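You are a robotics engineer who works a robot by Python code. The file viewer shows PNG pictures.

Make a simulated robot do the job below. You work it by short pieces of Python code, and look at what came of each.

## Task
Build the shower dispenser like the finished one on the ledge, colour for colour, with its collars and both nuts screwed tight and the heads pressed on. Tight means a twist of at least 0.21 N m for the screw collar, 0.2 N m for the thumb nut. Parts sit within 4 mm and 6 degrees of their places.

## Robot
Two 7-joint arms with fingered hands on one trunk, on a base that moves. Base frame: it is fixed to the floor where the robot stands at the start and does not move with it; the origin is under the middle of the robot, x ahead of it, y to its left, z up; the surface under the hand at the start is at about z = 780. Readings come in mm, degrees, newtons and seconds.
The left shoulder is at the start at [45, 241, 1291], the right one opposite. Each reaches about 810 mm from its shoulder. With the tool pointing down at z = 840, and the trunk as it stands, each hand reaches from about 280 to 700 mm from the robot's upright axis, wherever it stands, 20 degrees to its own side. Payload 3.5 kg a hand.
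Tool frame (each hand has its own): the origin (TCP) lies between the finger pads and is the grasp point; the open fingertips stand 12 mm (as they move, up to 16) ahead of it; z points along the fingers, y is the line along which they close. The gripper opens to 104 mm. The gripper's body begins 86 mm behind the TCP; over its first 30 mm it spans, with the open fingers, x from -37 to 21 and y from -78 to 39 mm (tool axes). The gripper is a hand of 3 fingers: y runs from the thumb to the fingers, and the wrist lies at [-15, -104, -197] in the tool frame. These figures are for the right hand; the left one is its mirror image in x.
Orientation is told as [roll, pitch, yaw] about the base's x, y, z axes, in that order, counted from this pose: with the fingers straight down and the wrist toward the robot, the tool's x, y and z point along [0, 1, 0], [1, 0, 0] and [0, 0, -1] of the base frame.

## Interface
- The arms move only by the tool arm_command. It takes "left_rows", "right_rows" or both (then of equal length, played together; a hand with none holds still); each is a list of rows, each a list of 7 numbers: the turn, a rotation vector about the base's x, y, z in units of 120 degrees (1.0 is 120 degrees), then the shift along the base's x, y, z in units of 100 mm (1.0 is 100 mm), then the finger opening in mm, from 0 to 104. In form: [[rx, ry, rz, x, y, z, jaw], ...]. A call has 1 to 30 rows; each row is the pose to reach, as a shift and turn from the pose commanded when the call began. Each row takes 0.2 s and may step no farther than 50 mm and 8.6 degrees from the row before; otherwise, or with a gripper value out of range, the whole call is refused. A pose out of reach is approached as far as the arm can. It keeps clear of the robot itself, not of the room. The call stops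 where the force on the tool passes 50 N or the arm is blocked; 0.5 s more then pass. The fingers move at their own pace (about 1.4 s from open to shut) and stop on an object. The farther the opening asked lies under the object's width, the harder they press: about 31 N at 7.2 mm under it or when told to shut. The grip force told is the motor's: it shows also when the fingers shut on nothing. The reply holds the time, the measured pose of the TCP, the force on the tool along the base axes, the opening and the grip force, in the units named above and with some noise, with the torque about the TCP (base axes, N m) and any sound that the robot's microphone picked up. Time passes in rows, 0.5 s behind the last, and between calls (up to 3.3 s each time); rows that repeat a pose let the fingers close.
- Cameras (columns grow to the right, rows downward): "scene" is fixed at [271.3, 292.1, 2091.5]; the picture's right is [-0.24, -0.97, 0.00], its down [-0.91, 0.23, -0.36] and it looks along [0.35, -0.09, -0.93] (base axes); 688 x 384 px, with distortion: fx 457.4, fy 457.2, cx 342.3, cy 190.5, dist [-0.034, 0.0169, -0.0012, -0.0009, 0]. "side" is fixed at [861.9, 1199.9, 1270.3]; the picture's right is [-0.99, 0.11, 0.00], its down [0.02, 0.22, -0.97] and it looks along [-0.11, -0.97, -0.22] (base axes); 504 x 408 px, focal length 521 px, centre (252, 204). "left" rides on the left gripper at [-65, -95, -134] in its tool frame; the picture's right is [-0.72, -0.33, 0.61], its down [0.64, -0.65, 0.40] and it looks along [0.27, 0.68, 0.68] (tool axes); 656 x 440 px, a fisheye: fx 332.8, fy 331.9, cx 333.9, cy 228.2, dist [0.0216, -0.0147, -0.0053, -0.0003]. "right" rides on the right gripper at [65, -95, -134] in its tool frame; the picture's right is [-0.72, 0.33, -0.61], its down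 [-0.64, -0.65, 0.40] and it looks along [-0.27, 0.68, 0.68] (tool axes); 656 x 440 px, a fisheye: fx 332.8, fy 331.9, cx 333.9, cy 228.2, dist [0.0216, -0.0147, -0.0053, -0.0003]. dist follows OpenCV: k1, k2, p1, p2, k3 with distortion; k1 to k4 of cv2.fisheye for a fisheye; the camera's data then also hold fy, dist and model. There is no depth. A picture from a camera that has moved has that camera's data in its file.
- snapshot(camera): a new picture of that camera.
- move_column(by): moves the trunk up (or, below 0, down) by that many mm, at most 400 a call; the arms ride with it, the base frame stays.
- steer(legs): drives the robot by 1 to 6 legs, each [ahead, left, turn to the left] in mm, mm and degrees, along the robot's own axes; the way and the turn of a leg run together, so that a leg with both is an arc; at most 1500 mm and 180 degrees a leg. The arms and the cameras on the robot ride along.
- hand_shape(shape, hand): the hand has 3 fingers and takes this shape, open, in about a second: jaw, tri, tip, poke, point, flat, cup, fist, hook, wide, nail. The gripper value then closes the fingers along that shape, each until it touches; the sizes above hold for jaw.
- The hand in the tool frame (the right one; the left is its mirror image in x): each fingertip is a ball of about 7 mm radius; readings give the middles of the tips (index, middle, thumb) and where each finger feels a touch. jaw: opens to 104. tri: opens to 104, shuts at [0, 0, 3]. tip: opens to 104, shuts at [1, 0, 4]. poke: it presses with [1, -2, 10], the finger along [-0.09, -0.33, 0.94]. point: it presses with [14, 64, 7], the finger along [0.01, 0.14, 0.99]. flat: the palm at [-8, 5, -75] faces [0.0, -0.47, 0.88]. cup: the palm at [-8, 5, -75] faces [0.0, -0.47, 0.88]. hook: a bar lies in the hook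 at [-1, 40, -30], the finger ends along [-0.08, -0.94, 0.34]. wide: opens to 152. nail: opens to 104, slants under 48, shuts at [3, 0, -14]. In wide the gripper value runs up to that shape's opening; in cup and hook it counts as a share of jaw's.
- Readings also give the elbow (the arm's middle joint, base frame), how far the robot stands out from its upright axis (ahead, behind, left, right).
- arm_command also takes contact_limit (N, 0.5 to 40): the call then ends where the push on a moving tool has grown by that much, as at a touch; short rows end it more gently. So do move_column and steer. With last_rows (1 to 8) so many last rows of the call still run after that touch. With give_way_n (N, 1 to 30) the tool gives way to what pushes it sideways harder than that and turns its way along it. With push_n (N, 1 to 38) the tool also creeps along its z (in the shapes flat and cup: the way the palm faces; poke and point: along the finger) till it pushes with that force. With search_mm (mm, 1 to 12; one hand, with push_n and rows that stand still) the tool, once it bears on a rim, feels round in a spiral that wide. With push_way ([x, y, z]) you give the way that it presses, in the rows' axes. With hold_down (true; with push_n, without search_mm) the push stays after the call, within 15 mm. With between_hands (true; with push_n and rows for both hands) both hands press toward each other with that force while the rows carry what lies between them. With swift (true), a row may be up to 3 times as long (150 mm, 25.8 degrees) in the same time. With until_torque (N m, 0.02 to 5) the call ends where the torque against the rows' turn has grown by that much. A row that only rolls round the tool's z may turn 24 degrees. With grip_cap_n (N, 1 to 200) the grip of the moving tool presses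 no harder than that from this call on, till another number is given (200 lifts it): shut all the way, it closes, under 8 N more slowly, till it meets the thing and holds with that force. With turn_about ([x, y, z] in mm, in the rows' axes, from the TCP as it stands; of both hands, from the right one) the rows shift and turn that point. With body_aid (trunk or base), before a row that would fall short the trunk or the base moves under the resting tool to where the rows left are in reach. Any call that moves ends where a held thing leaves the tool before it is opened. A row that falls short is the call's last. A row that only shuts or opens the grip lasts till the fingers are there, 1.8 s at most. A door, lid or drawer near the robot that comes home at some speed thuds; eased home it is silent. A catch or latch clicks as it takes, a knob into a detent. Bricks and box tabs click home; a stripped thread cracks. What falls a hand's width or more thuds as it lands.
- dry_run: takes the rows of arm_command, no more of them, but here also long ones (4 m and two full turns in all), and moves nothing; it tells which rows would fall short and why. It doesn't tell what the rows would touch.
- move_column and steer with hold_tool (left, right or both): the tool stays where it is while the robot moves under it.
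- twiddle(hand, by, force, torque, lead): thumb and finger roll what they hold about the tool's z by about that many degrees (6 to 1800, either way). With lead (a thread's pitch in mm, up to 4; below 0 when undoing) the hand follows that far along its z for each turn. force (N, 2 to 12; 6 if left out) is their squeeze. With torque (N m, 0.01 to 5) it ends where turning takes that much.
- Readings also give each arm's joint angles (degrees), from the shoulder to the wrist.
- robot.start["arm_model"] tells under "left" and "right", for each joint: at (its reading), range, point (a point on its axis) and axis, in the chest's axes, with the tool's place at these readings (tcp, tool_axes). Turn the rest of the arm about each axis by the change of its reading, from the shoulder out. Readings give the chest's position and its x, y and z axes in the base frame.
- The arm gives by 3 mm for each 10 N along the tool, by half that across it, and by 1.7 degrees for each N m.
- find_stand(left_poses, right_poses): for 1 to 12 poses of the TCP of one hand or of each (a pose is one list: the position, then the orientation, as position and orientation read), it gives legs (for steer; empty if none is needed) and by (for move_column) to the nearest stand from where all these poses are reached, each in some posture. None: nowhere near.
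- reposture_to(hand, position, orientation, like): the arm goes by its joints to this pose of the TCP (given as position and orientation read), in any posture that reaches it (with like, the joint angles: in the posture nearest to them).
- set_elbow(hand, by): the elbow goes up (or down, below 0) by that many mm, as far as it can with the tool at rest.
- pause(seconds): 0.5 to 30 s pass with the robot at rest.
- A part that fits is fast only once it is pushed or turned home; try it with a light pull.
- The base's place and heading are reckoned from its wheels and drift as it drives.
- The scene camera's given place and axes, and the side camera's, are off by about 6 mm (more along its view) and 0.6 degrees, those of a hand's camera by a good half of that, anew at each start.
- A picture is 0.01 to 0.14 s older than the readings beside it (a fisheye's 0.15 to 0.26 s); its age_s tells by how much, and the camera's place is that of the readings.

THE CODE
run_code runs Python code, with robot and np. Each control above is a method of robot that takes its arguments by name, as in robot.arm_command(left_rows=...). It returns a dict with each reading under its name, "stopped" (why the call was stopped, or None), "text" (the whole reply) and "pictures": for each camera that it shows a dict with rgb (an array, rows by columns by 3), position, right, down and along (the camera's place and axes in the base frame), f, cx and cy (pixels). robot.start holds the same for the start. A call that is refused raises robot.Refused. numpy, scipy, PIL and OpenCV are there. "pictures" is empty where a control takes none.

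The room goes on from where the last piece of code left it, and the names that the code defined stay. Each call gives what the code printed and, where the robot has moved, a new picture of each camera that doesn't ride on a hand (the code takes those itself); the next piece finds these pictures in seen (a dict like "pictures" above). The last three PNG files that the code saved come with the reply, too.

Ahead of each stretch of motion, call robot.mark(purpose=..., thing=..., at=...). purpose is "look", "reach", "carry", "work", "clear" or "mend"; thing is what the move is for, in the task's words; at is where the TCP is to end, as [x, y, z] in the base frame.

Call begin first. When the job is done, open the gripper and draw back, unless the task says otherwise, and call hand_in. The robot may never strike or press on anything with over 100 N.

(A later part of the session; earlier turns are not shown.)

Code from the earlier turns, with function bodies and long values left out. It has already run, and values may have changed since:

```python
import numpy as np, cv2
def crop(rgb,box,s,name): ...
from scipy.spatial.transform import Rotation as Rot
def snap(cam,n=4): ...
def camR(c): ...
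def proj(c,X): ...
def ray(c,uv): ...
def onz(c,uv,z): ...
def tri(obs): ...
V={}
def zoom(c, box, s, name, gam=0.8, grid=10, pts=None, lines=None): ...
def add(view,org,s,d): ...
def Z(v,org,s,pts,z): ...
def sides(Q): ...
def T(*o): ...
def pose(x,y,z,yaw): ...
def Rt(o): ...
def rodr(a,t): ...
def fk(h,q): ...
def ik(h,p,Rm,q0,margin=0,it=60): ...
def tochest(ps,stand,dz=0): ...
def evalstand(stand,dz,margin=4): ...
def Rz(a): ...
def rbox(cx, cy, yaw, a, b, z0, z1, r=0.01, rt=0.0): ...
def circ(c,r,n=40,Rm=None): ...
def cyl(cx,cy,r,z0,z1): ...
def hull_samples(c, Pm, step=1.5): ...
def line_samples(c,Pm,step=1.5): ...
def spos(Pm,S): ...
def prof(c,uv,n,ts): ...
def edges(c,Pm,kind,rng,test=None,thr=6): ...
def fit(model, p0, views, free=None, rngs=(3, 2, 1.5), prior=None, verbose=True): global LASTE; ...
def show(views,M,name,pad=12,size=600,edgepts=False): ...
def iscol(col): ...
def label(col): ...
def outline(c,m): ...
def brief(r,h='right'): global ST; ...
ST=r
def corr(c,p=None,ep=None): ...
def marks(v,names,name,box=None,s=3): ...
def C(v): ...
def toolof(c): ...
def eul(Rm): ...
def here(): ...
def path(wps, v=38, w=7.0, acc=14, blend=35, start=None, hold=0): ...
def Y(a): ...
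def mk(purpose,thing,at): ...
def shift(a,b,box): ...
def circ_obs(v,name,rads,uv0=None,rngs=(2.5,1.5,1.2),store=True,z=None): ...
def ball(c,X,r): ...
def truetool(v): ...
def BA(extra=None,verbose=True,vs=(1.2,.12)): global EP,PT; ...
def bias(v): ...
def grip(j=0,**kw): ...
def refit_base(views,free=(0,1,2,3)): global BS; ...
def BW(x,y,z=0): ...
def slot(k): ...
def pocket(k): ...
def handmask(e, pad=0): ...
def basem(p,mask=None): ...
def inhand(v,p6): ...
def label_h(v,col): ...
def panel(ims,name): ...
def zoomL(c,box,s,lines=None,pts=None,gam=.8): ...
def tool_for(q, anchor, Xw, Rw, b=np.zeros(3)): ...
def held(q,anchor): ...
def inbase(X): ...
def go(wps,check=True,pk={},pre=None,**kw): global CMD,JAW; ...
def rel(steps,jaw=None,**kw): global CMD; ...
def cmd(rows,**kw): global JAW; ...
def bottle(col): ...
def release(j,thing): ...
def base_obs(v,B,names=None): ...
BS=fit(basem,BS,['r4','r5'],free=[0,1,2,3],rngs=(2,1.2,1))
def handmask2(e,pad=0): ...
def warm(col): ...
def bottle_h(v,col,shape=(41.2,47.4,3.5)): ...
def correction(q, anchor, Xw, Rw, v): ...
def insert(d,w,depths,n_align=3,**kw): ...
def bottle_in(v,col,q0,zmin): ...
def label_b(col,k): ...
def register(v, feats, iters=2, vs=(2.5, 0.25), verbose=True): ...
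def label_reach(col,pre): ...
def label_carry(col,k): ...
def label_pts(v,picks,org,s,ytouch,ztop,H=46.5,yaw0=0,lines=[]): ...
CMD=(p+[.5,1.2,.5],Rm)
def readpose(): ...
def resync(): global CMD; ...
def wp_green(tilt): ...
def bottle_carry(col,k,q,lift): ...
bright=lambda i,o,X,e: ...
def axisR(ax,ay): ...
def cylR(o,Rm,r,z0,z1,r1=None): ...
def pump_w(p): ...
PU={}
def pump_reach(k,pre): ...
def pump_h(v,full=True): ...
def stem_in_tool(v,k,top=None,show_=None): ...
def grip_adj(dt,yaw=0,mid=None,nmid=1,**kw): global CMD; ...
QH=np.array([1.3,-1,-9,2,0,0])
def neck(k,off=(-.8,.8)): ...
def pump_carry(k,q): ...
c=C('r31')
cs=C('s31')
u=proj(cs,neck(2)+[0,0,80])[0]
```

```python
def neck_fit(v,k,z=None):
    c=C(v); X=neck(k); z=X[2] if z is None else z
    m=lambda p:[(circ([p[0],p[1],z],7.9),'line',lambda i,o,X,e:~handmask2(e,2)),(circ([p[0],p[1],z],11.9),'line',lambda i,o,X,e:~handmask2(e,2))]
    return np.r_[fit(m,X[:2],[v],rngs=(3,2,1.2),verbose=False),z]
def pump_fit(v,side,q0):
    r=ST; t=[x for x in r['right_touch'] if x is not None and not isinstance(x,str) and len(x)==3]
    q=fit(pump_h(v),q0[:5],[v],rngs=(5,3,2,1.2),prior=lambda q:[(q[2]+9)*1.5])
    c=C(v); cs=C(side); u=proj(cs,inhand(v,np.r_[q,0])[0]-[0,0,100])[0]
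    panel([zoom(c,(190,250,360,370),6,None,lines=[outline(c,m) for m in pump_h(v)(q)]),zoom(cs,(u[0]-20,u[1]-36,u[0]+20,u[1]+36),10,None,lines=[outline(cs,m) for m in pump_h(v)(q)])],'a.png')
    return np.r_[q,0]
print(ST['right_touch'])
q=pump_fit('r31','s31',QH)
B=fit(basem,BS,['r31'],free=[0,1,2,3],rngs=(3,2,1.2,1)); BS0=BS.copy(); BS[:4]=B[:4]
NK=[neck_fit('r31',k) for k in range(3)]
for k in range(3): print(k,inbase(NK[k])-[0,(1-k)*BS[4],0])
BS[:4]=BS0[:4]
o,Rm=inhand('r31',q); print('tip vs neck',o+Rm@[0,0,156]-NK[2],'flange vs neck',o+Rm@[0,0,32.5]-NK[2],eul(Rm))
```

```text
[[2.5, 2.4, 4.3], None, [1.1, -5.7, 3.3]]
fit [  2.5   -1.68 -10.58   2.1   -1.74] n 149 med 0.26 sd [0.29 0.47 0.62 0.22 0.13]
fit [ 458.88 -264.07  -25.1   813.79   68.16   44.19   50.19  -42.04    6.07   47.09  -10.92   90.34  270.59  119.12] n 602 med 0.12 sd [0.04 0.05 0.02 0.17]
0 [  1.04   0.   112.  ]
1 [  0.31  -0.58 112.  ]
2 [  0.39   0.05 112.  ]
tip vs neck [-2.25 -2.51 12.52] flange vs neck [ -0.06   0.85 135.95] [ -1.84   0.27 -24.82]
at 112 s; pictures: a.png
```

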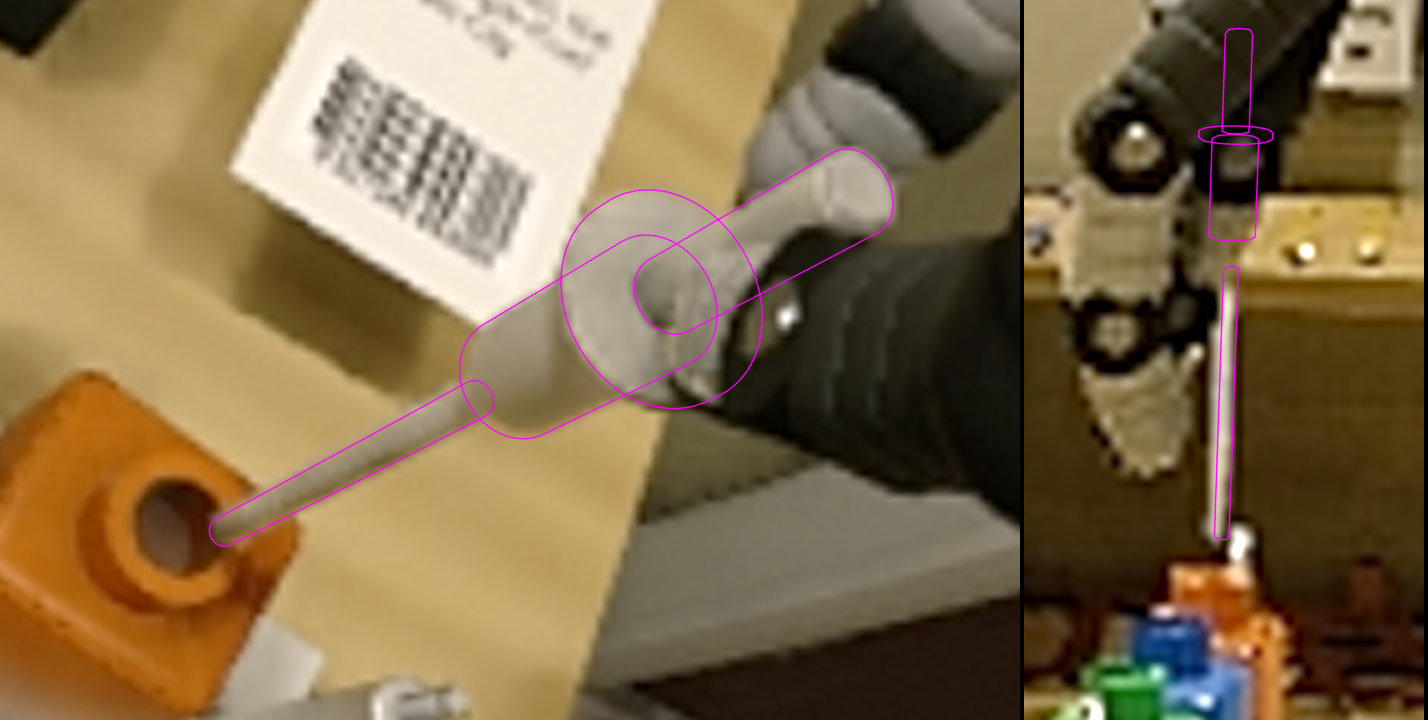

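```python
def pump_down(v,q,Nk):
    global CMD
    o,Rm=inhand(v,q); Rw=Rot.from_rotvec(np.cross(Rm[:,2],[0,0,-1.])).as_matrix()@Rm
    d,w=correction(q,[0,0,32.5],Nk+[0,0,46],Rw,v); print(d,w)
    zs=[.04,.12,.28,.48,.68,.85,.96,1,1,1]; f=[.6,1]+[1]*8
    return rel([np.r_[d[:2]*a,d[2]*z,w*a] for a,z in zip(f,zs)])
r=pump_down('r31',q,NK[2])
V['r32']=snap('right',4); c=C('r32')
def pump_fit2(v,q0,k):
    def m(q):
        M=pump_h(v,False)(q); return M
    q=np.r_[fit(m,q0[:5],[v],rngs=(3,2,1.2),prior=lambda q:[(q[2]-q0[2])*2,(q[3]-q0[3])*1.5,(q[4]-q0[4])*1.5]),0]
    B=fit(basem,BS,[v],free=[0,1,2,3],rngs=(3,2,1.2,1)); Nk=neck_fit(v,k,B[3]+112)
    o,Rm=inhand(v,q); print('cone vs neck',o+Rm@[0,0,66]-Nk,'flange',o+Rm@[0,0,32.5]-Nk)
    zoom(C(v),(190,240,370,380),6,'a.png',lines=[outline(C(v),x) for x in m(q[:5])]+[circ(Nk,7.9),circ(Nk,11.9)]); return q,Nk
q2,Nk=pump_fit2('r32',q,2)
```

```text
[ -0.33  -1.44 -90.  ] [ 1.56 -1.02  0.  ]
t 114.3 stop None | pos [433.3, -327.5, 993.7] ori [2.0, -2.5, -24.9] F [-0.2, 0.1, -0.2] M [0.01, 0.01, 0.01] gap 5.3 grip 3.5
   right_mean force: [0.13, 0.33, 0.16] | right_fingertips: [[1.0, 7.0, 3.1], [-8.2, -3.5, -53.9], [-0.7, -11.6, 2.6]] | right_touch: [[2.5, 2.1, 4.4], -, [0.5, -6.7, 2.4]] | right_joint angles: [-2.4, 26.0, 47.0, 98.0, 37.8, -76.2, -19.1] | right joints allow a turn about the tool's z of: [190.0, -110.0] | chest position: [164.5, 289.5, 1364.9]
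   at [ 431.15 -328.64  993.53] [  1.91  -2.59 -24.92]
fit [  2.54  -1.63 -10.61   2.23  -1.64] n 102 med 0.27 sd [0.12 0.18 0.2  0.22 0.2 ]
fit [ 458.9  -264.8   -25.06  815.13   68.16   44.19   50.19  -42.04    6.07   47.09  -10.92   90.34  270.59  119.12] n 707 med 0.14 sd [0.03 0.04 0.02 0.1 ]
cone vs neck [ 0.46  0.36 11.01] flange [ 0.2   0.3  44.51]
at 114 s; pictures: scene, side, a.png
```

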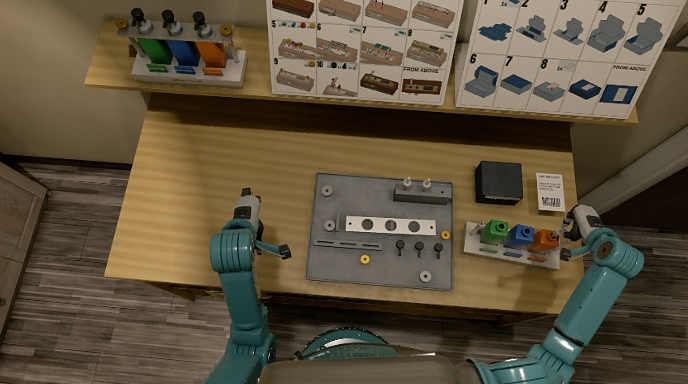

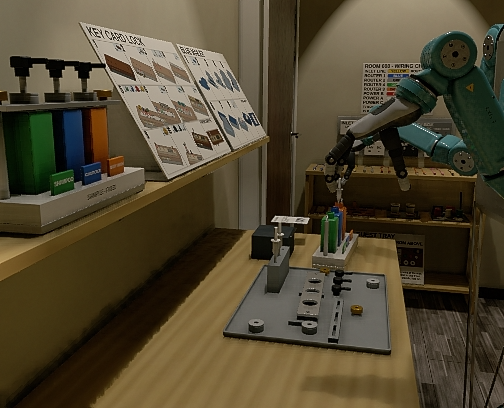

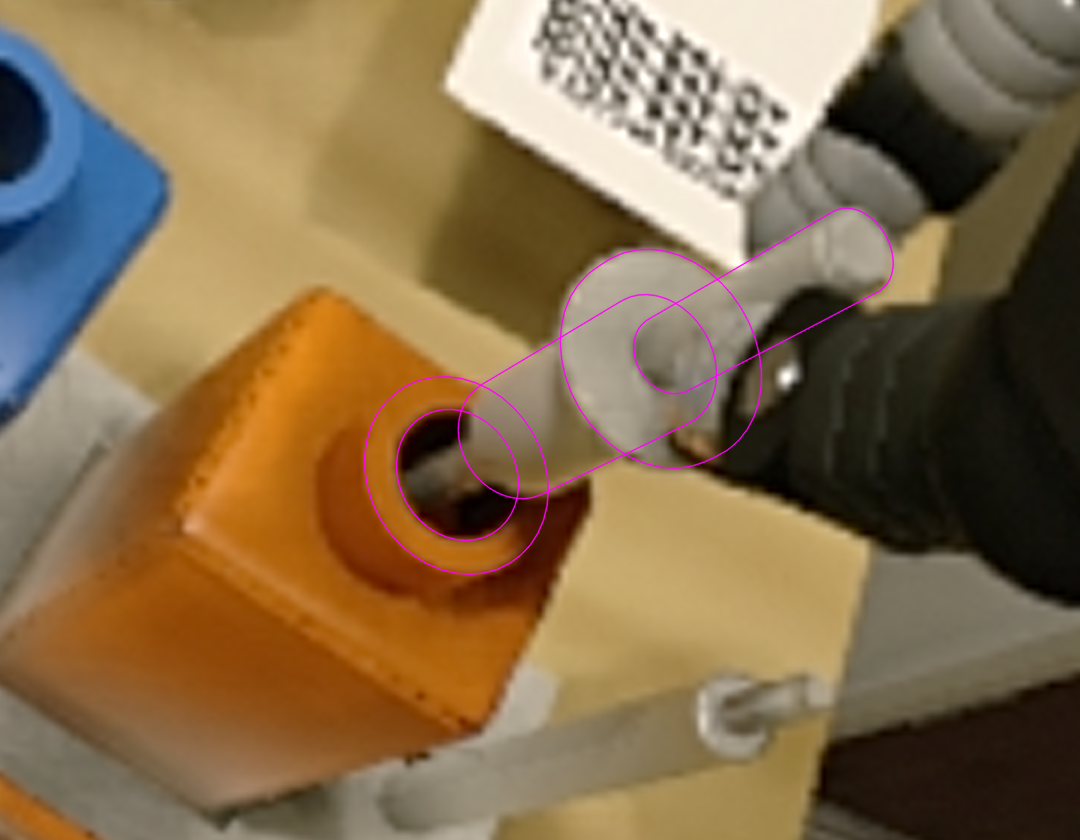

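```python
r=rel([[-.2,-.3,-z] for z in (5,10,15,20,25,30,35,39,42,44,45.5,46.5)],contact_limit=2)
V['r33']=snap('right',4); q2,Nk=pump_fit2('r33',q2,2)
```

```text
t 117.3 stop stopped in row 12 (right hand): the force on the tool changed by as much as was asked; the commanded pose now lies on the row's line, as far along as the tool got | pos [431.9, -327.0, 950.2] ori [2.0, -2.5, -24.9] F [1.3, -0.3, 0.7] M [-0.02, -0.02, 0.0] gap 5.3 grip 3.0
   right_fingertips: [[1.0, 7.0, 3.1], [-8.2, -3.5, -53.9], [-0.7, -11.6, 2.6]] | right_touch: [[1.5, 1.9, 4.9], -, [0.8, -6.0, 2.6]] | right_joint angles: [-3.0, 23.7, 45.6, 92.1, 37.6, -69.0, -22.9] | right joints allow a turn about the tool's z of: [170.0, -90.0] | chest position: [164.5, 289.6, 1364.9]
   at [ 432.73 -329.6   948.57] [  1.97  -2.59 -24.9 ]
fit [  2.42  -1.13 -10.54   2.32  -1.1 ] n 90 med 0.17 sd [0.13 0.19 0.22 0.22 0.21]
fit [ 460.86 -265.48  -25.05  813.98   68.16   44.19   50.19  -42.04    6.07   47.09  -10.92   90.34  270.59  119.12] n 771 med 0.12 sd [0.03 0.03 0.01 0.08]
cone vs neck [  3.09  -0.8  -32.84] flange [ 2.74 -1.19  0.66]
at 117 s; pictures: scene, side, a.png
```

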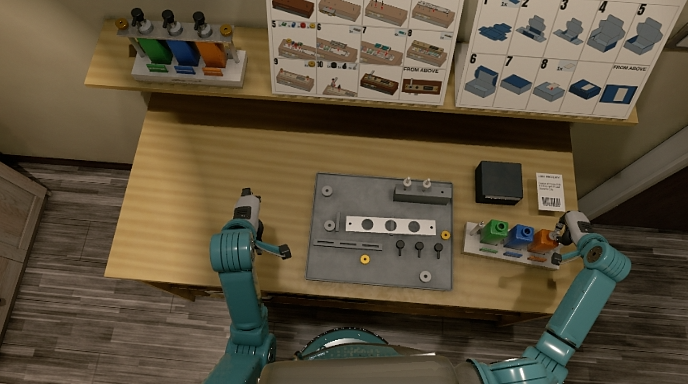

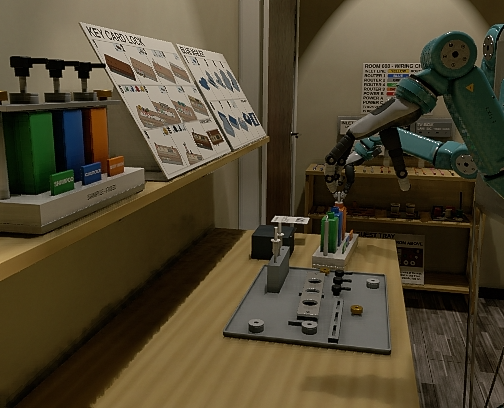

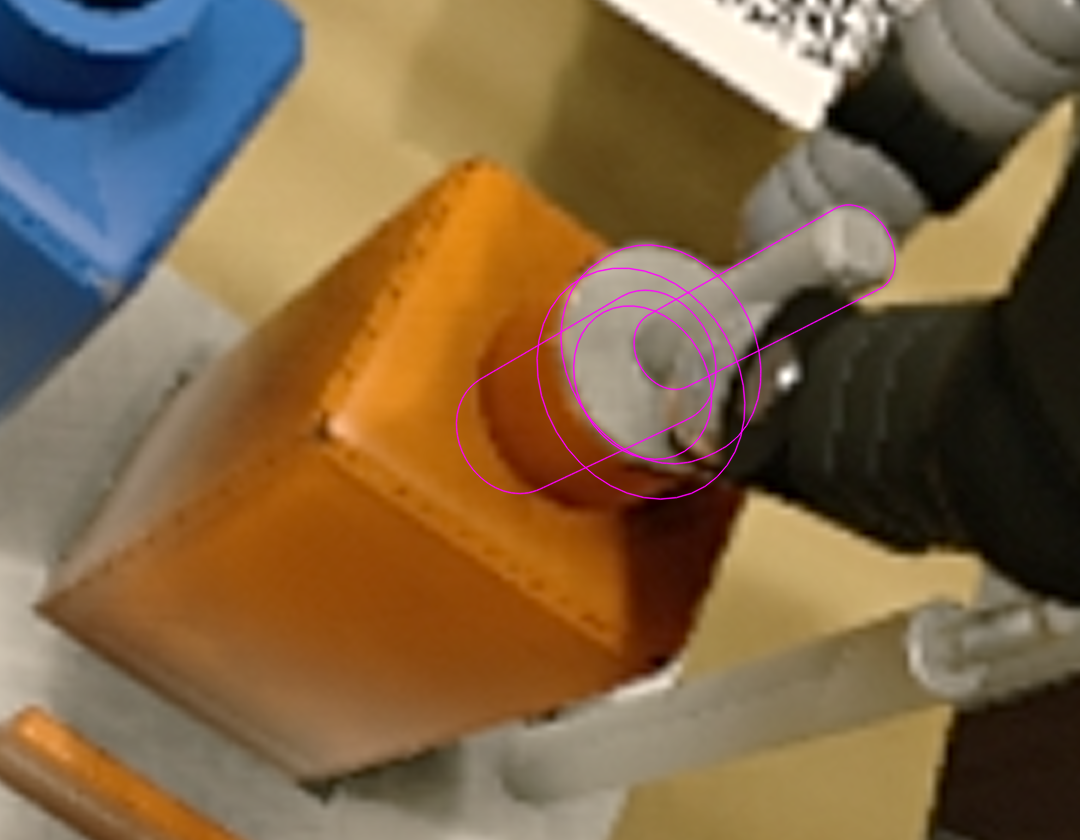

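```python
release(26,'pump')
p,Rm=resync()
QP=np.array([.6,-.8,-9,2,0,0])
def pump_reach(k,pre):
    tp,tR=tool_for(QP,[0,0,0],PU[k][:3]-[1.5,0,0],Y(-20)); mk('reach','pump',tp)
    return go(pre+[(tp+[-3,-3,55],tR,28),(tp,tR,26)],pk=dict(v=40,w=7,acc=12,blend=[15]+[35]*(len(pre)-1)+[30],hold=2))
pump_reach(2,[(p+[0,0,48],Rm,28)])
V['r34']=snap('right',4)
register('r34',dict(ph2=[17.4],ph3=[17.4],ph1=[17.4],plR=[4],pt1=[3.9],rh1=[3.6],rh3=[3.6]))
s,pw=stem_in_tool('r34',2)
```

```text
t 118.8 stop None | pos [432.0, -327.2, 950.1] ori [2.0, -2.5, -24.9] F [0.2, 0.6, -0.2] M [0.03, -0.07, 0.02] gap 25.9 grip 0.1
   right_mean force: [0.2, 0.23, 0.27] | right_fingertips: [[-0.2, 20.5, 3.8], [-8.6, -4.9, -48.0], [0.9, -20.6, 2.4]] | right_joint angles: [-3.0, 23.7, 45.7, 92.0, 37.6, -69.0, -23.0] | right joints allow a turn about the tool's z of: [170.0, -90.0] | chest position: [164.5, 289.5, 1364.9]
t 122.2 stop None | pos [658.9, -52.5, 935.2] ori [-0.1, -1.8, -20.0] F [0.6, 0.0, 0.1] M [0.04, -0.02, -0.04] gap 26.9 grip 0.2
   right_mean force: [0.03, -0.38, -0.09] | right_fingertips: [[-0.2, 20.5, 3.8], [-8.7, -3.8, -46.3], [0.9, -20.6, 2.4]] | right_joint angles: [20.2, 12.8, -7.5, 86.7, 0.9, -67.0, 22.0] | right joints allow a turn about the tool's z of: [100.0, -100.0] | chest position: [165.0, 290.4, 1364.8]
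   at [656.94 -54.34 935.63] [  0.08  -1.67 -19.94] err [-0.58 -1.73  2.45] 17 rows
r34 res px [ 0.    0.02  0.15  0.38  0.18 -0.5   0.09  0.16  0.08 -0.03 -0.44  0.15 -0.25 -0.35] dworld [ 1.78 -0.16 -1.57] [0.17 0.14 0.17]
fit [658.12 -51.55 942.15   0.11  -0.43   4.    30.5   11.     6.9 ] n 87 med 0.25 sd [0.12 0.13 0.24 0.22]
stem in tool [ 2.69 -1.08  4.52] [-0.06  0.11]
at 122 s; pictures: scene, side, a.png
```

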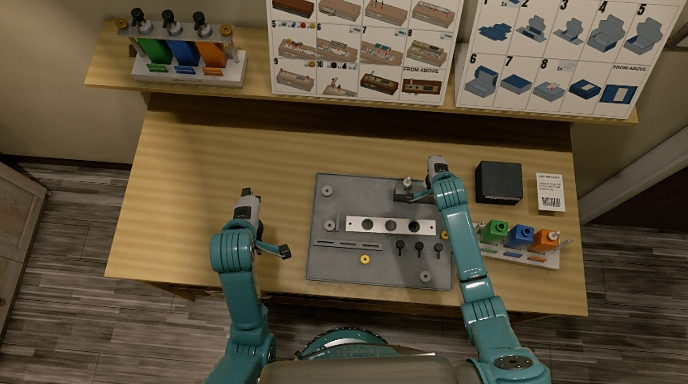

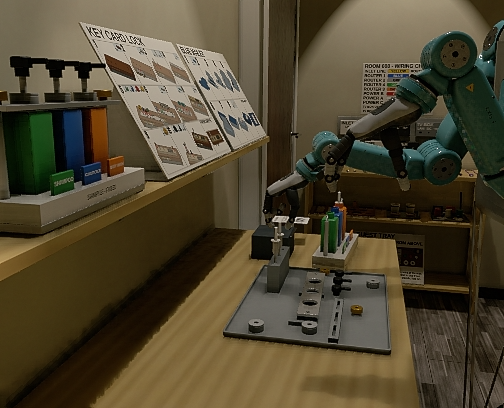

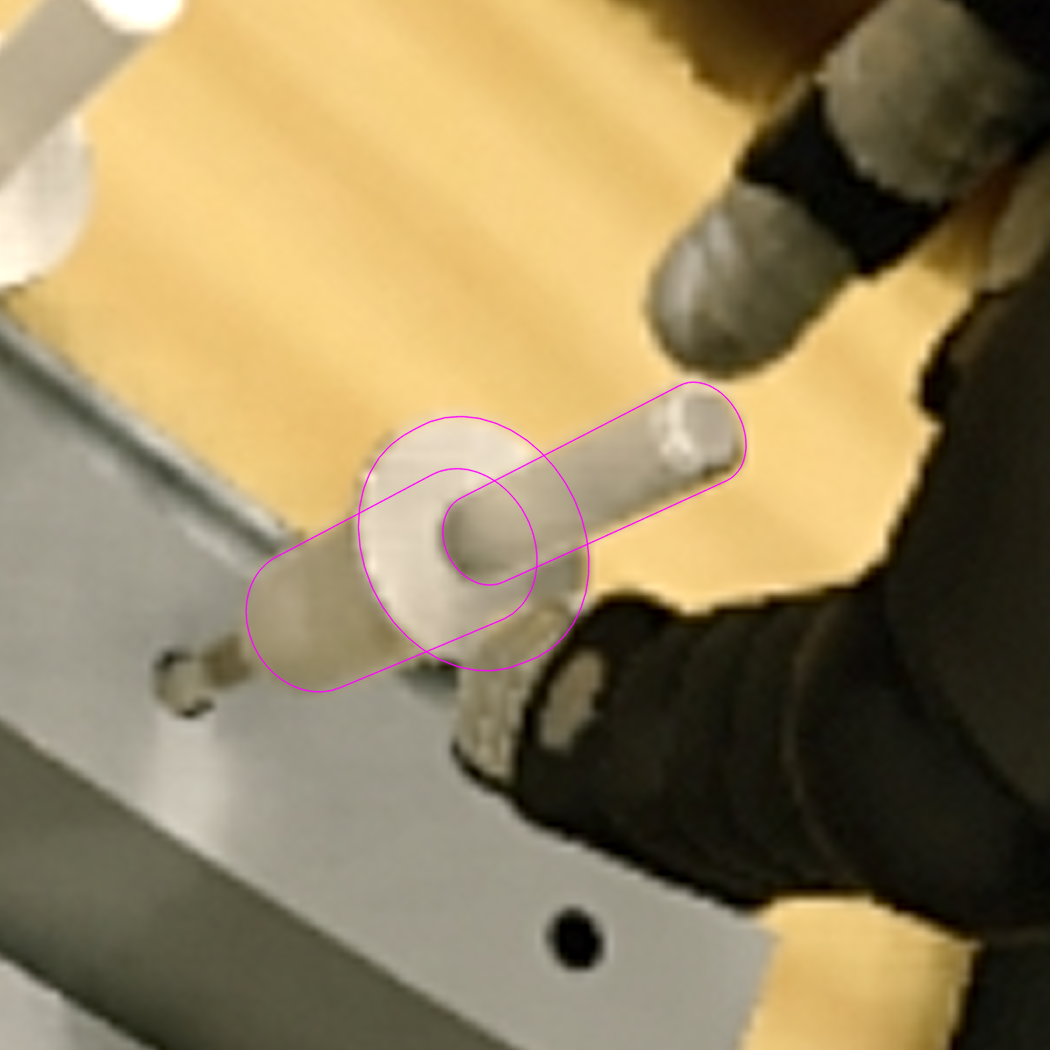

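```python
r=grip_adj([s[0]-.1,s[1]+1.0,s[2]-3.6],mid=20,nmid=2,grip_cap_n=7.5)
t=r['right_touch']; print(t)
ok=t[0] is not None and t[2] is not None and r['right_finger_gap']>3 and abs(t[0][0]-r['right_fingertips'][0][0])<2.5
if ok:
    QH=np.array([(t[0][0]+t[2][0])/2,(t[0][1]+t[2][1])/2,-9.5,2,-.5,0])
    pump_carry(1,QH)
    V['r35']=snap('right',4); V['s35']=snap('side',6)
    q=pump_fit('r35','s35',QH)
    B=fit(basem,BS,['r35'],free=[0,1,2,3],rngs=(3,2,1.2,1)); Nk=neck_fit('r35',1,B[3]+112)
    o,Rm=inhand('r35',q); print('tip vs neck',o+Rm@[0,0,156]-Nk,'flange vs neck',o+Rm@[0,0,32.5]-Nk,eul(Rm))
```

```text
t 124.4 stop None | pos [657.9, -49.5, 933.1] ori [-0.1, -1.7, -20.0] F [0.1, 0.0, -0.5] M [0.01, -0.02, -0.01] gap 4.2 grip 7.7
   right_mean force: [-0.01, 0.15, -0.08] | right_fingertips: [[1.8, 6.0, 3.9], [-9.1, -4.6, -51.0], [0.3, -11.2, 3.8]] | right_touch: [[0.9, 2.1, 3.9], -, [-0.4, -6.1, 2.7]] | right_joint angles: [20.3, 12.4, -7.8, 86.3, 0.4, -66.7, 22.3] | right joints allow a turn about the tool's z of: [100.0, -100.0] | chest position: [165.0, 290.4, 1364.8]
[[0.9, 2.1, 3.9], None, [-0.4, -6.1, 2.7]]
t 128.9 stop None | pos [462.2, -265.0, 1084.5] ori [0.4, -1.5, -25.2] F [-0.3, -0.2, -0.2] M [-0.03, 0.02, 0.04] gap 4.1 grip 7.2
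   right_mean force: [-0.07, -0.03, -0.25] | right_fingertips: [[1.8, 6.0, 3.9], [-9.2, -2.5, -59.3], [1.4, -10.8, 2.8]] | right_touch: [[1.2, 2.1, 4.1], -, [1.4, -6.2, 3.9]] | right_joint angles: [1.5, 30.1, 39.0, 116.7, 33.2, -93.1, -0.7] | right joints allow a turn about the tool's z of: [220.0, -190.0] | chest position: [165.0, 290.4, 1364.8]
   at [ 461.25 -264.7  1084.94] [  0.5   -1.54 -25.19] err [-0.55  0.07  1.26] 22 rows
fit [ -0.54  -1.26 -11.11   5.09   0.32] n 148 med 0.36 sd [0.34 0.53 0.68 0.19 0.12]
fit [ 459.1  -264.38  -25.05  815.43   68.16   44.19   50.19  -42.04    6.07   47.09  -10.92   90.34  270.59  119.12] n 534 med 0.14 sd [0.05 0.05 0.03 0.19]
tip vs neck [-7.17  6.17 12.88] flange vs neck [ -1.01   1.3  136.13] [  0.83   3.55 -25.13]
at 129 s; pictures: scene, side, a.png
```

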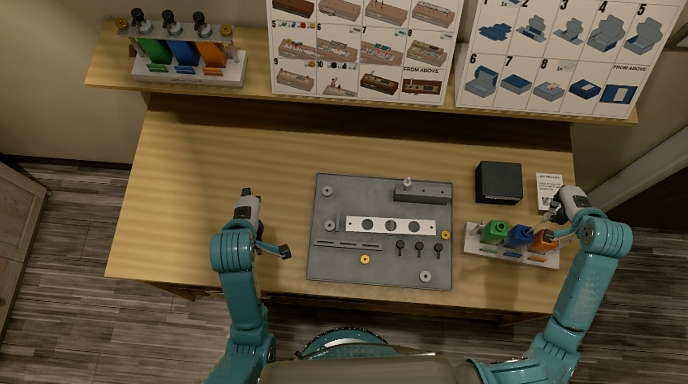

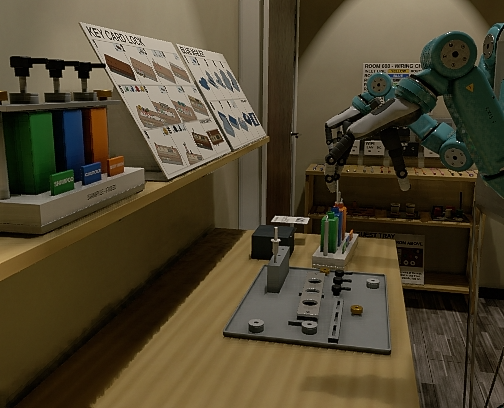

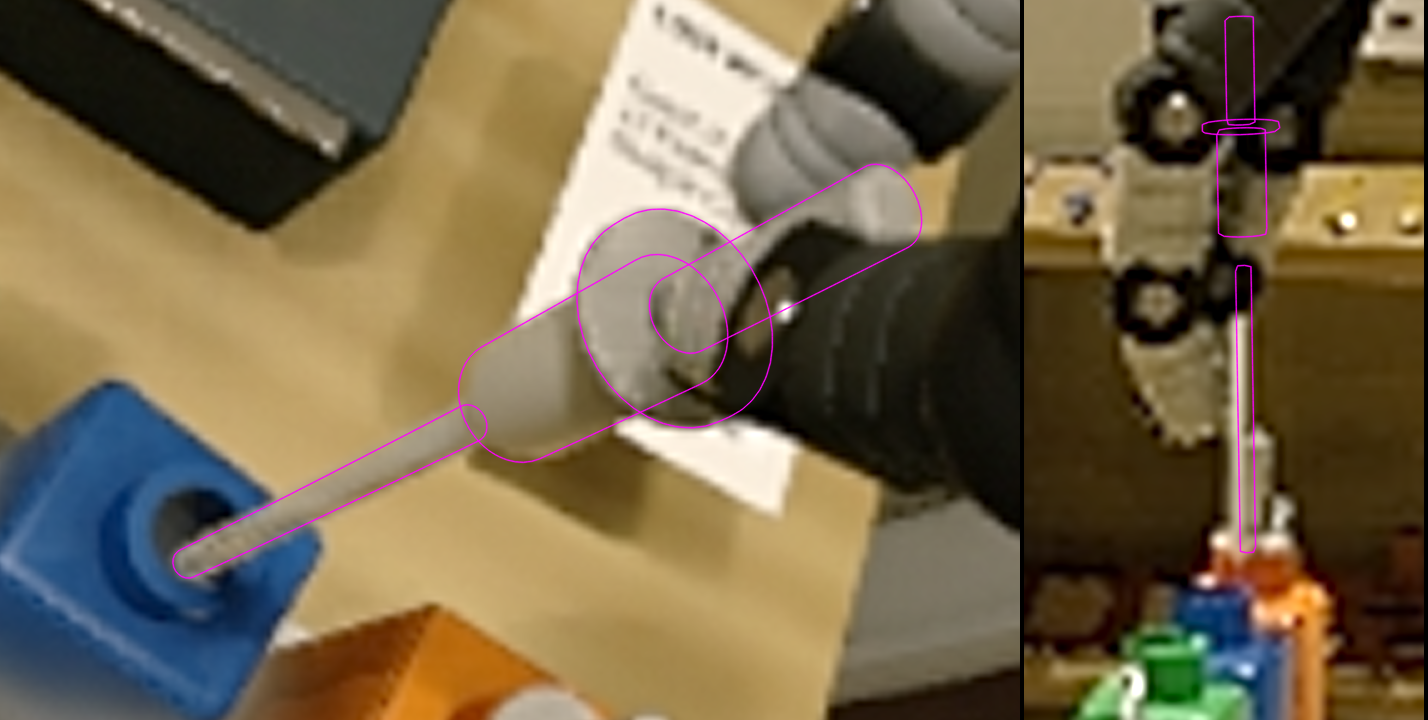

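```python
V['r35b']=snap('right',4); V['s35b']=snap('side',8); V['c35b']=snap('scene',8)
c=C('r35b'); cs=C('s35b'); cc=C('c35b'); o,Rm=inhand('r35b',q)
u=proj(cs,o-[0,0,120])[0]; bs_=(round(u[0])-12,round(u[1])-22,round(u[0])+12,round(u[1])+22); u=proj(cc,o-[0,0,110])[0]; bc=(round(u[0])-28,round(u[1])-20,round(u[0])+28,round(u[1])+20); print(bs_,bc)
panel([zoom(c,(205,310,275,360),12,None),zoom(cs,bs_,16,None)],'a.png')
panel([zoom(cc,bc,12,None),zoom(cc,bc,12,None,lines=[outline(cc,m) for m in pump_h('r35b')(q[:5])])],'b.png')
print(shift(V['r35'],V['r35b'],(215,320,260,352)))
```

```text
(323, 169, 347, 213) (508, 205, 564, 245)
[0.   0.02]
at 129 s; pictures: a.png, b.png
```

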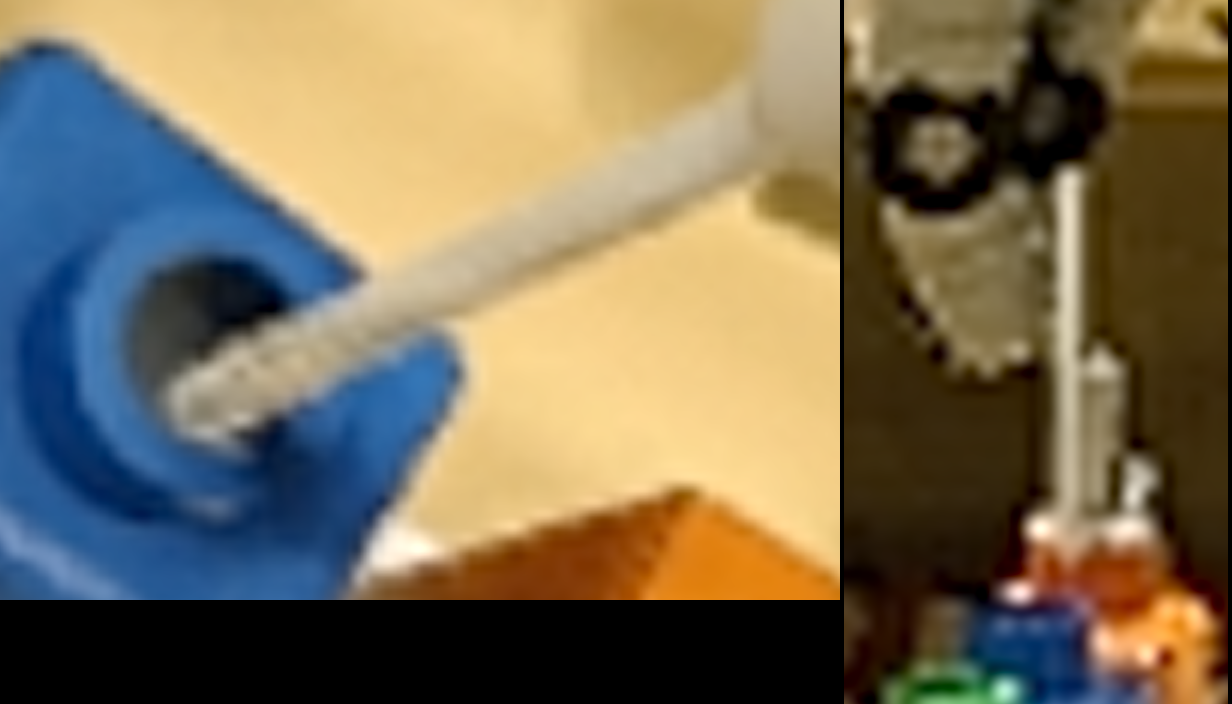

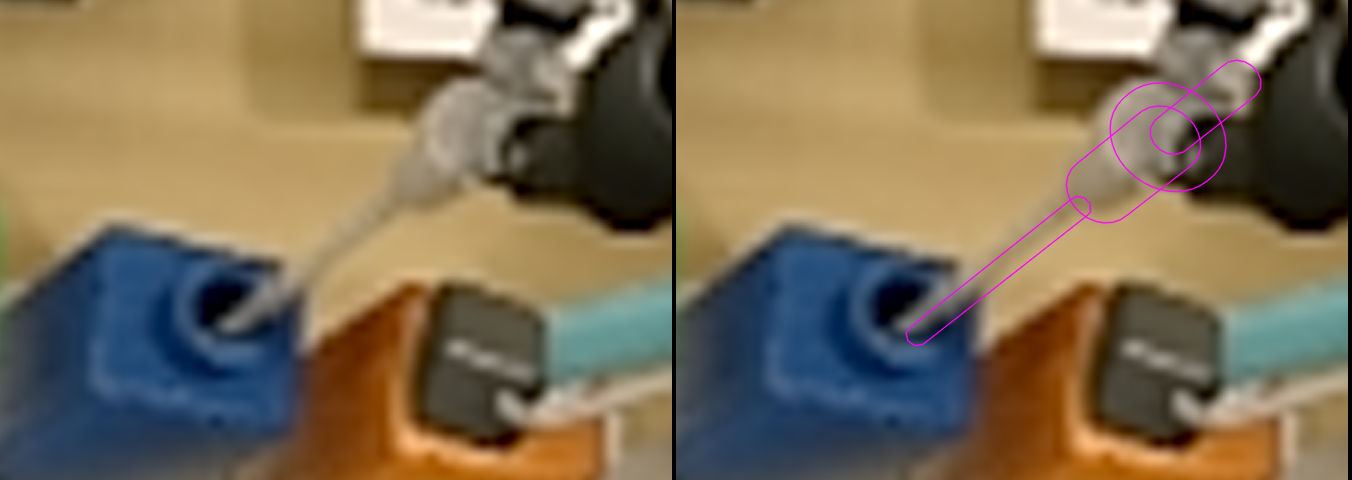

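```python
tip=T(('r35b',(205,310),12,(192,406)),('c35b',bc[:2],12,(228,324)))
nk=T(('r35b',(205,310),12,(213,345)),('c35b',bc[:2],12,(229,306)))
print(tip-nk, Nk, o+Rm@[0,0,156])
print('side px of neck',(proj(cs,Nk)[0]-bs_[:2])*16+[844,0],'of tip',(proj(cs,o+Rm@[0,0,156])[0]-bs_[:2])*16+[844,0])
for zt in (937,938.5,940): print(zt,onz(c,np.array([205,310])+np.array([192,406])/12,zt)[0]-Nk)
```

```text
[ 456.84 -265.58  920.97] [array([ 0.6, -1.1]), array([-0. ,  0.4])]
[ 460.21 -264.74  926.83] [array([ 0.4, -0.6]), array([-0. ,  0.2])]
[-3.37 -0.84 -5.86] [ 458.97 -264.64  927.43] [ 451.79 -258.47  940.31]
side px of neck [1034.08  606.51] of tip [1084.11  544.68]
937 [-6.5   5.06  9.57]
938.5 [-6.81  5.57 11.07]
940 [-7.11  6.09 12.57]
at 129 s; pictures: none, as the robot has not moved
```

```python
q=np.array([-.5,-.9,-10.2,4.7,.25,0])
def pump_down(v,q,Nk,slow=False):
    o,Rm=inhand(v,q); Rw=Rot.from_rotvec(np.cross(Rm[:,2],[0,0,-1.])).as_matrix()@Rm
    d,w=correction(q,[0,0,32.5],Nk+[0,0,46],Rw,v); print(d,w)
    zs=[.0,.02,.07,.18,.35,.55,.75,.9,.98,1,1,1]; f=[.5,.9]+[1]*10
    return rel([np.r_[d[:2]*a,d[2]*z,w*a] for a,z in zip(f,zs)])
r=pump_down('r35',q,Nk)
V['r36']=snap('right',4); q2,Nk=pump_fit2('r36',q,1)
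```

```text
[ -0.52  -0.26 -89.1 ] [-2.02 -2.54  0.  ]
t 131.4 stop None | pos [462.9, -263.5, 996.3] ori [-0.4, -4.9, -25.2] F [0.1, 0.0, 0.3] M [0.01, -0.01, 0.04] gap 4.8 grip 7.6
   right_mean force: [-0.24, 0.0, 0.04] | right_fingertips: [[1.8, 6.0, 3.9], [-9.2, -2.5, -59.3], [1.0, -10.6, 1.9]] | right_touch: [[1.3, 1.8, 3.8], -, [0.2, -5.8, 3.2]] | right_joint angles: [-5.8, 20.8, 37.6, 110.7, 28.7, -73.5, -7.4] | right joints allow a turn about the tool's z of: [220.0, -190.0] | chest position: [165.0, 290.4, 1364.8]
   at [ 462.08 -263.67  995.14] [ -0.35  -5.03 -25.15]
fit [ -0.35  -1.78 -11.73   4.71   0.43] n 90 med 0.23 sd [0.29 0.45 0.62 0.23 0.22]
fit [ 460.13 -264.01  -25.02  814.83   68.16   44.19   50.19  -42.04    6.07   47.09  -10.92   90.34  270.59  119.12] n 574 med 0.14 sd [0.04 0.04 0.02 0.13]
cone vs neck [-0.29  1.33 13.84] flange [-0.48  1.36 47.34]
at 131 s; pictures: scene, side, a.png
```

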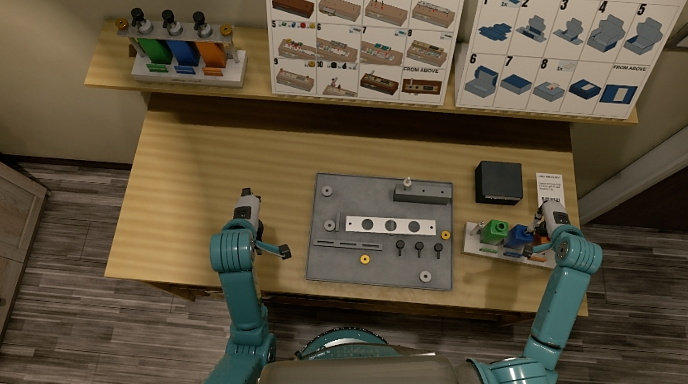

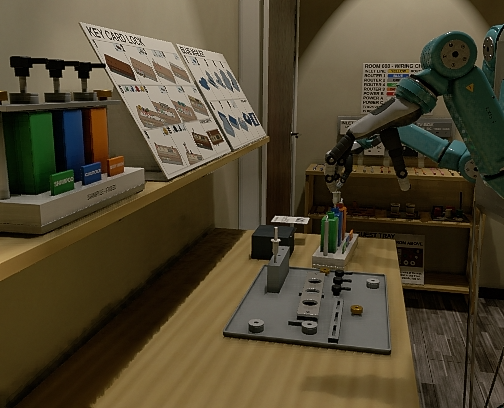

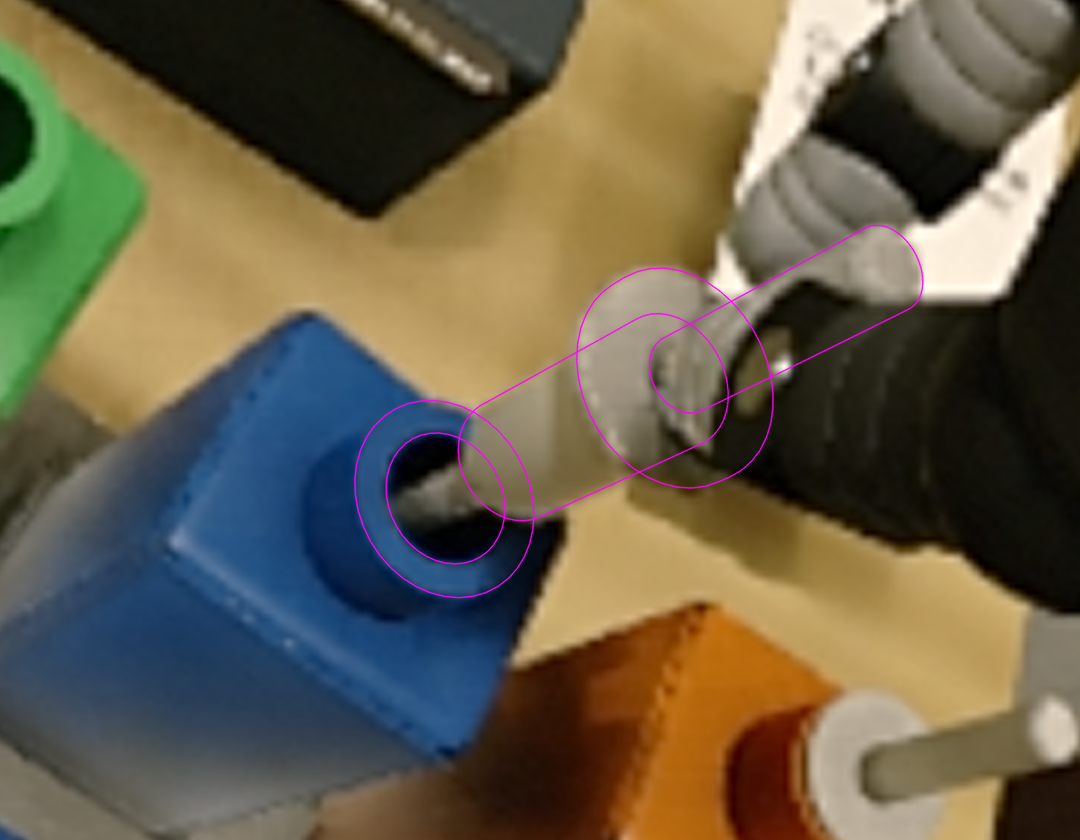

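```python
r=rel([[0,-.8,-z] for z in (5,10,15,20,25,30,35,40,43,45.5,47,48.5)],contact_limit=2)
V['r37']=snap('right',4); zoom(C('r37'),(190,240,400,420),5,'a.png')
```

```text
t 134.3 stop stopped in row 12 (right hand): the force on the tool changed by as much as was asked; the commanded pose now lies on the row's line, as far along as the tool got | pos [461.5, -265.3, 951.1] ori [-0.3, -5.0, -25.2] F [0.1, 1.1, 1.0] M [0.0, -0.01, 0.0] gap 4.2 grip 7.0
   right_fingertips: [[2.2, 5.2, 4.1], [-9.2, -2.5, -59.3], [1.0, -12.2, 2.9]] | right_touch: [[1.5, 1.1, 3.3], -, [0.4, -5.9, 3.6]] | right_joint angles: [-6.8, 18.6, 36.1, 104.1, 28.0, -65.3, -10.4] | right joints allow a turn about the tool's z of: [210.0, -180.0] | chest position: [164.9, 290.6, 1364.8]
   at [ 462.77 -264.96  951.3 ] [ -0.34  -5.07 -25.21]
at 134 s; pictures: scene, side, a.png
```

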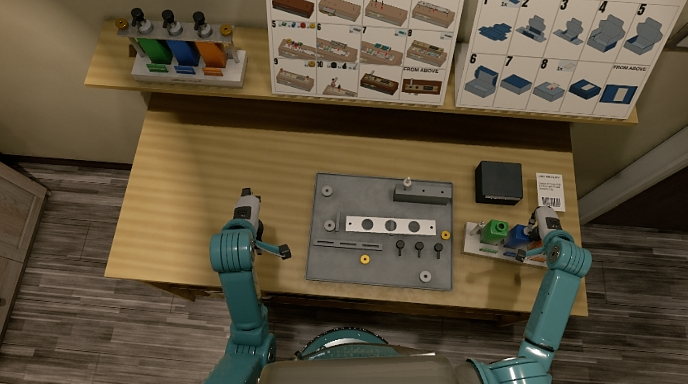

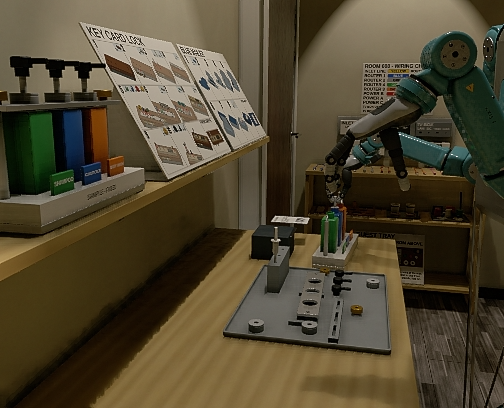

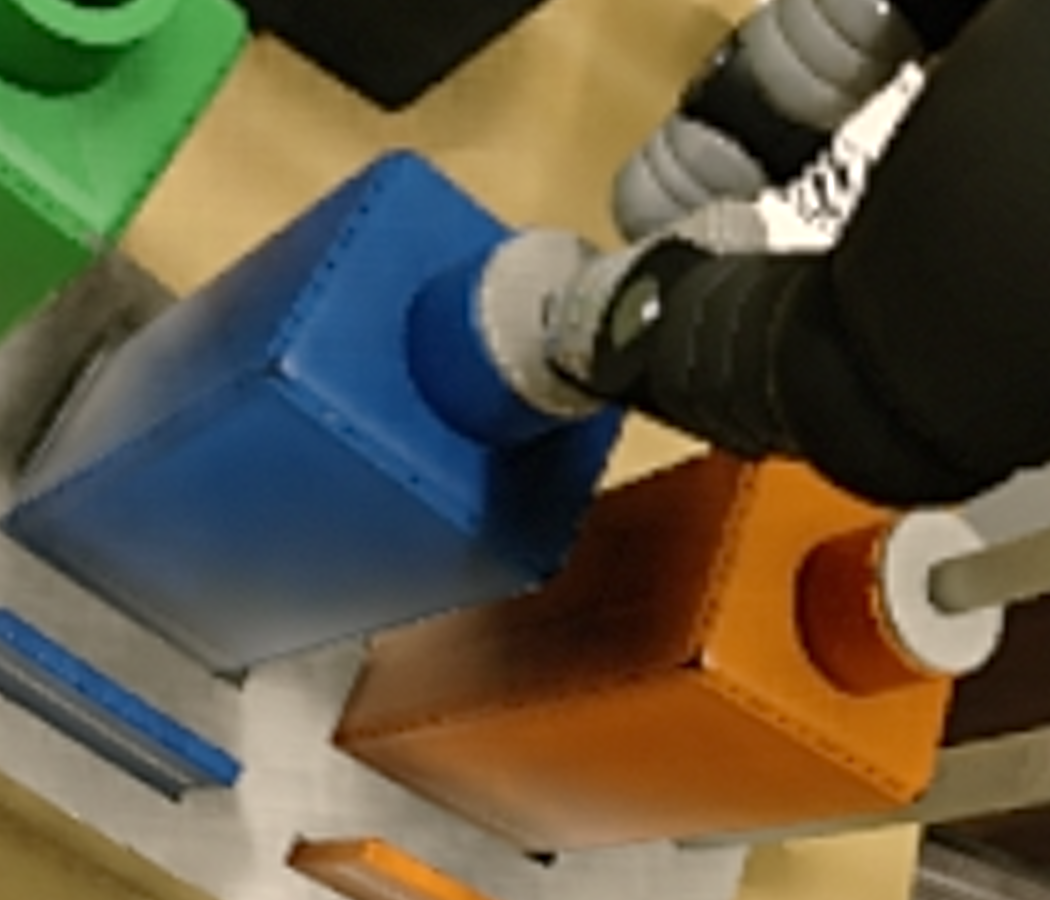

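```python
release(26,'pump')
p,Rm=resync()
QP=np.array([-.5,-.8,-9.5,3,0,0])
pump_reach(1,[(p+[0,0,48],Rm,28)])
V['r38']=snap('right',4)
register('r38',dict(ph2=[17.4],ph3=[17.4],ph1=[17.4],plL=[4],rh2=[3.6],rh3=[3.6],c2=[4.6,15.85],c1=[4.6,15.85]))
s,pw=stem_in_tool('r38',1)
zoom(C('r38'),(0,0,656,440),2,'b.png',pts=np.array(list(PT.values())))
```

```text
t 136.0 stop None | pos [462.0, -264.4, 949.7] ori [-0.3, -5.0, -25.2] F [0.5, 0.0, 0.1] M [0.01, -0.02, 0.01] gap 25.8 grip 0.0
   right_mean force: [0.38, -0.2, 0.16] | right_fingertips: [[0.0, 19.4, 4.0], [-8.9, -4.2, -48.0], [0.0, -20.8, 3.3]] | right_joint angles: [-7.0, 18.5, 36.2, 104.3, 28.1, -65.3, -10.4] | right joints allow a turn about the tool's z of: [210.0, -180.0] | chest position: [165.0, 290.4, 1364.8]
t 139.3 stop None | pos [677.2, -1.4, 934.9] ori [-0.2, -2.9, -19.9] F [0.0, 0.0, 0.6] M [-0.02, -0.02, 0.04] gap 25.5 grip 0.1
   right_mean force: [-0.07, -0.48, 0.28] | right_fingertips: [[0.0, 19.4, 4.0], [-9.2, -3.8, -46.3], [0.0, -20.8, 3.3]] | right_joint angles: [23.9, 12.2, -18.6, 83.9, -3.0, -67.0, 33.1] | right joints allow a turn about the tool's z of: [90.0, -100.0] | chest position: [165.0, 290.3, 1364.9]
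   at [675.79  -2.74 934.89] [ -0.21  -2.89 -19.88] err [ 0.39 -2.37  2.06] 16 rows
r38 res px [ 0.12 -0.23 -0.82 -0.55 -0.11 -0.04 -0.18 -0.31  3.54  6.51  0.25 -0.01  0.28  0.26 -0.62  0.22] dworld [-4.01 10.85 -0.41] [-0.59 -1.87  0.25]
fit [675.37   1.63 942.27  -4.14  -0.28   4.    30.5   11.     6.9 ] n 46 med 0.27 sd [0.31 0.4  0.66 0.45]
stem in tool [-2.24  2.    9.79] [-0.14  2.02]
at 139 s; pictures: scene, side, a.png, b.png
```

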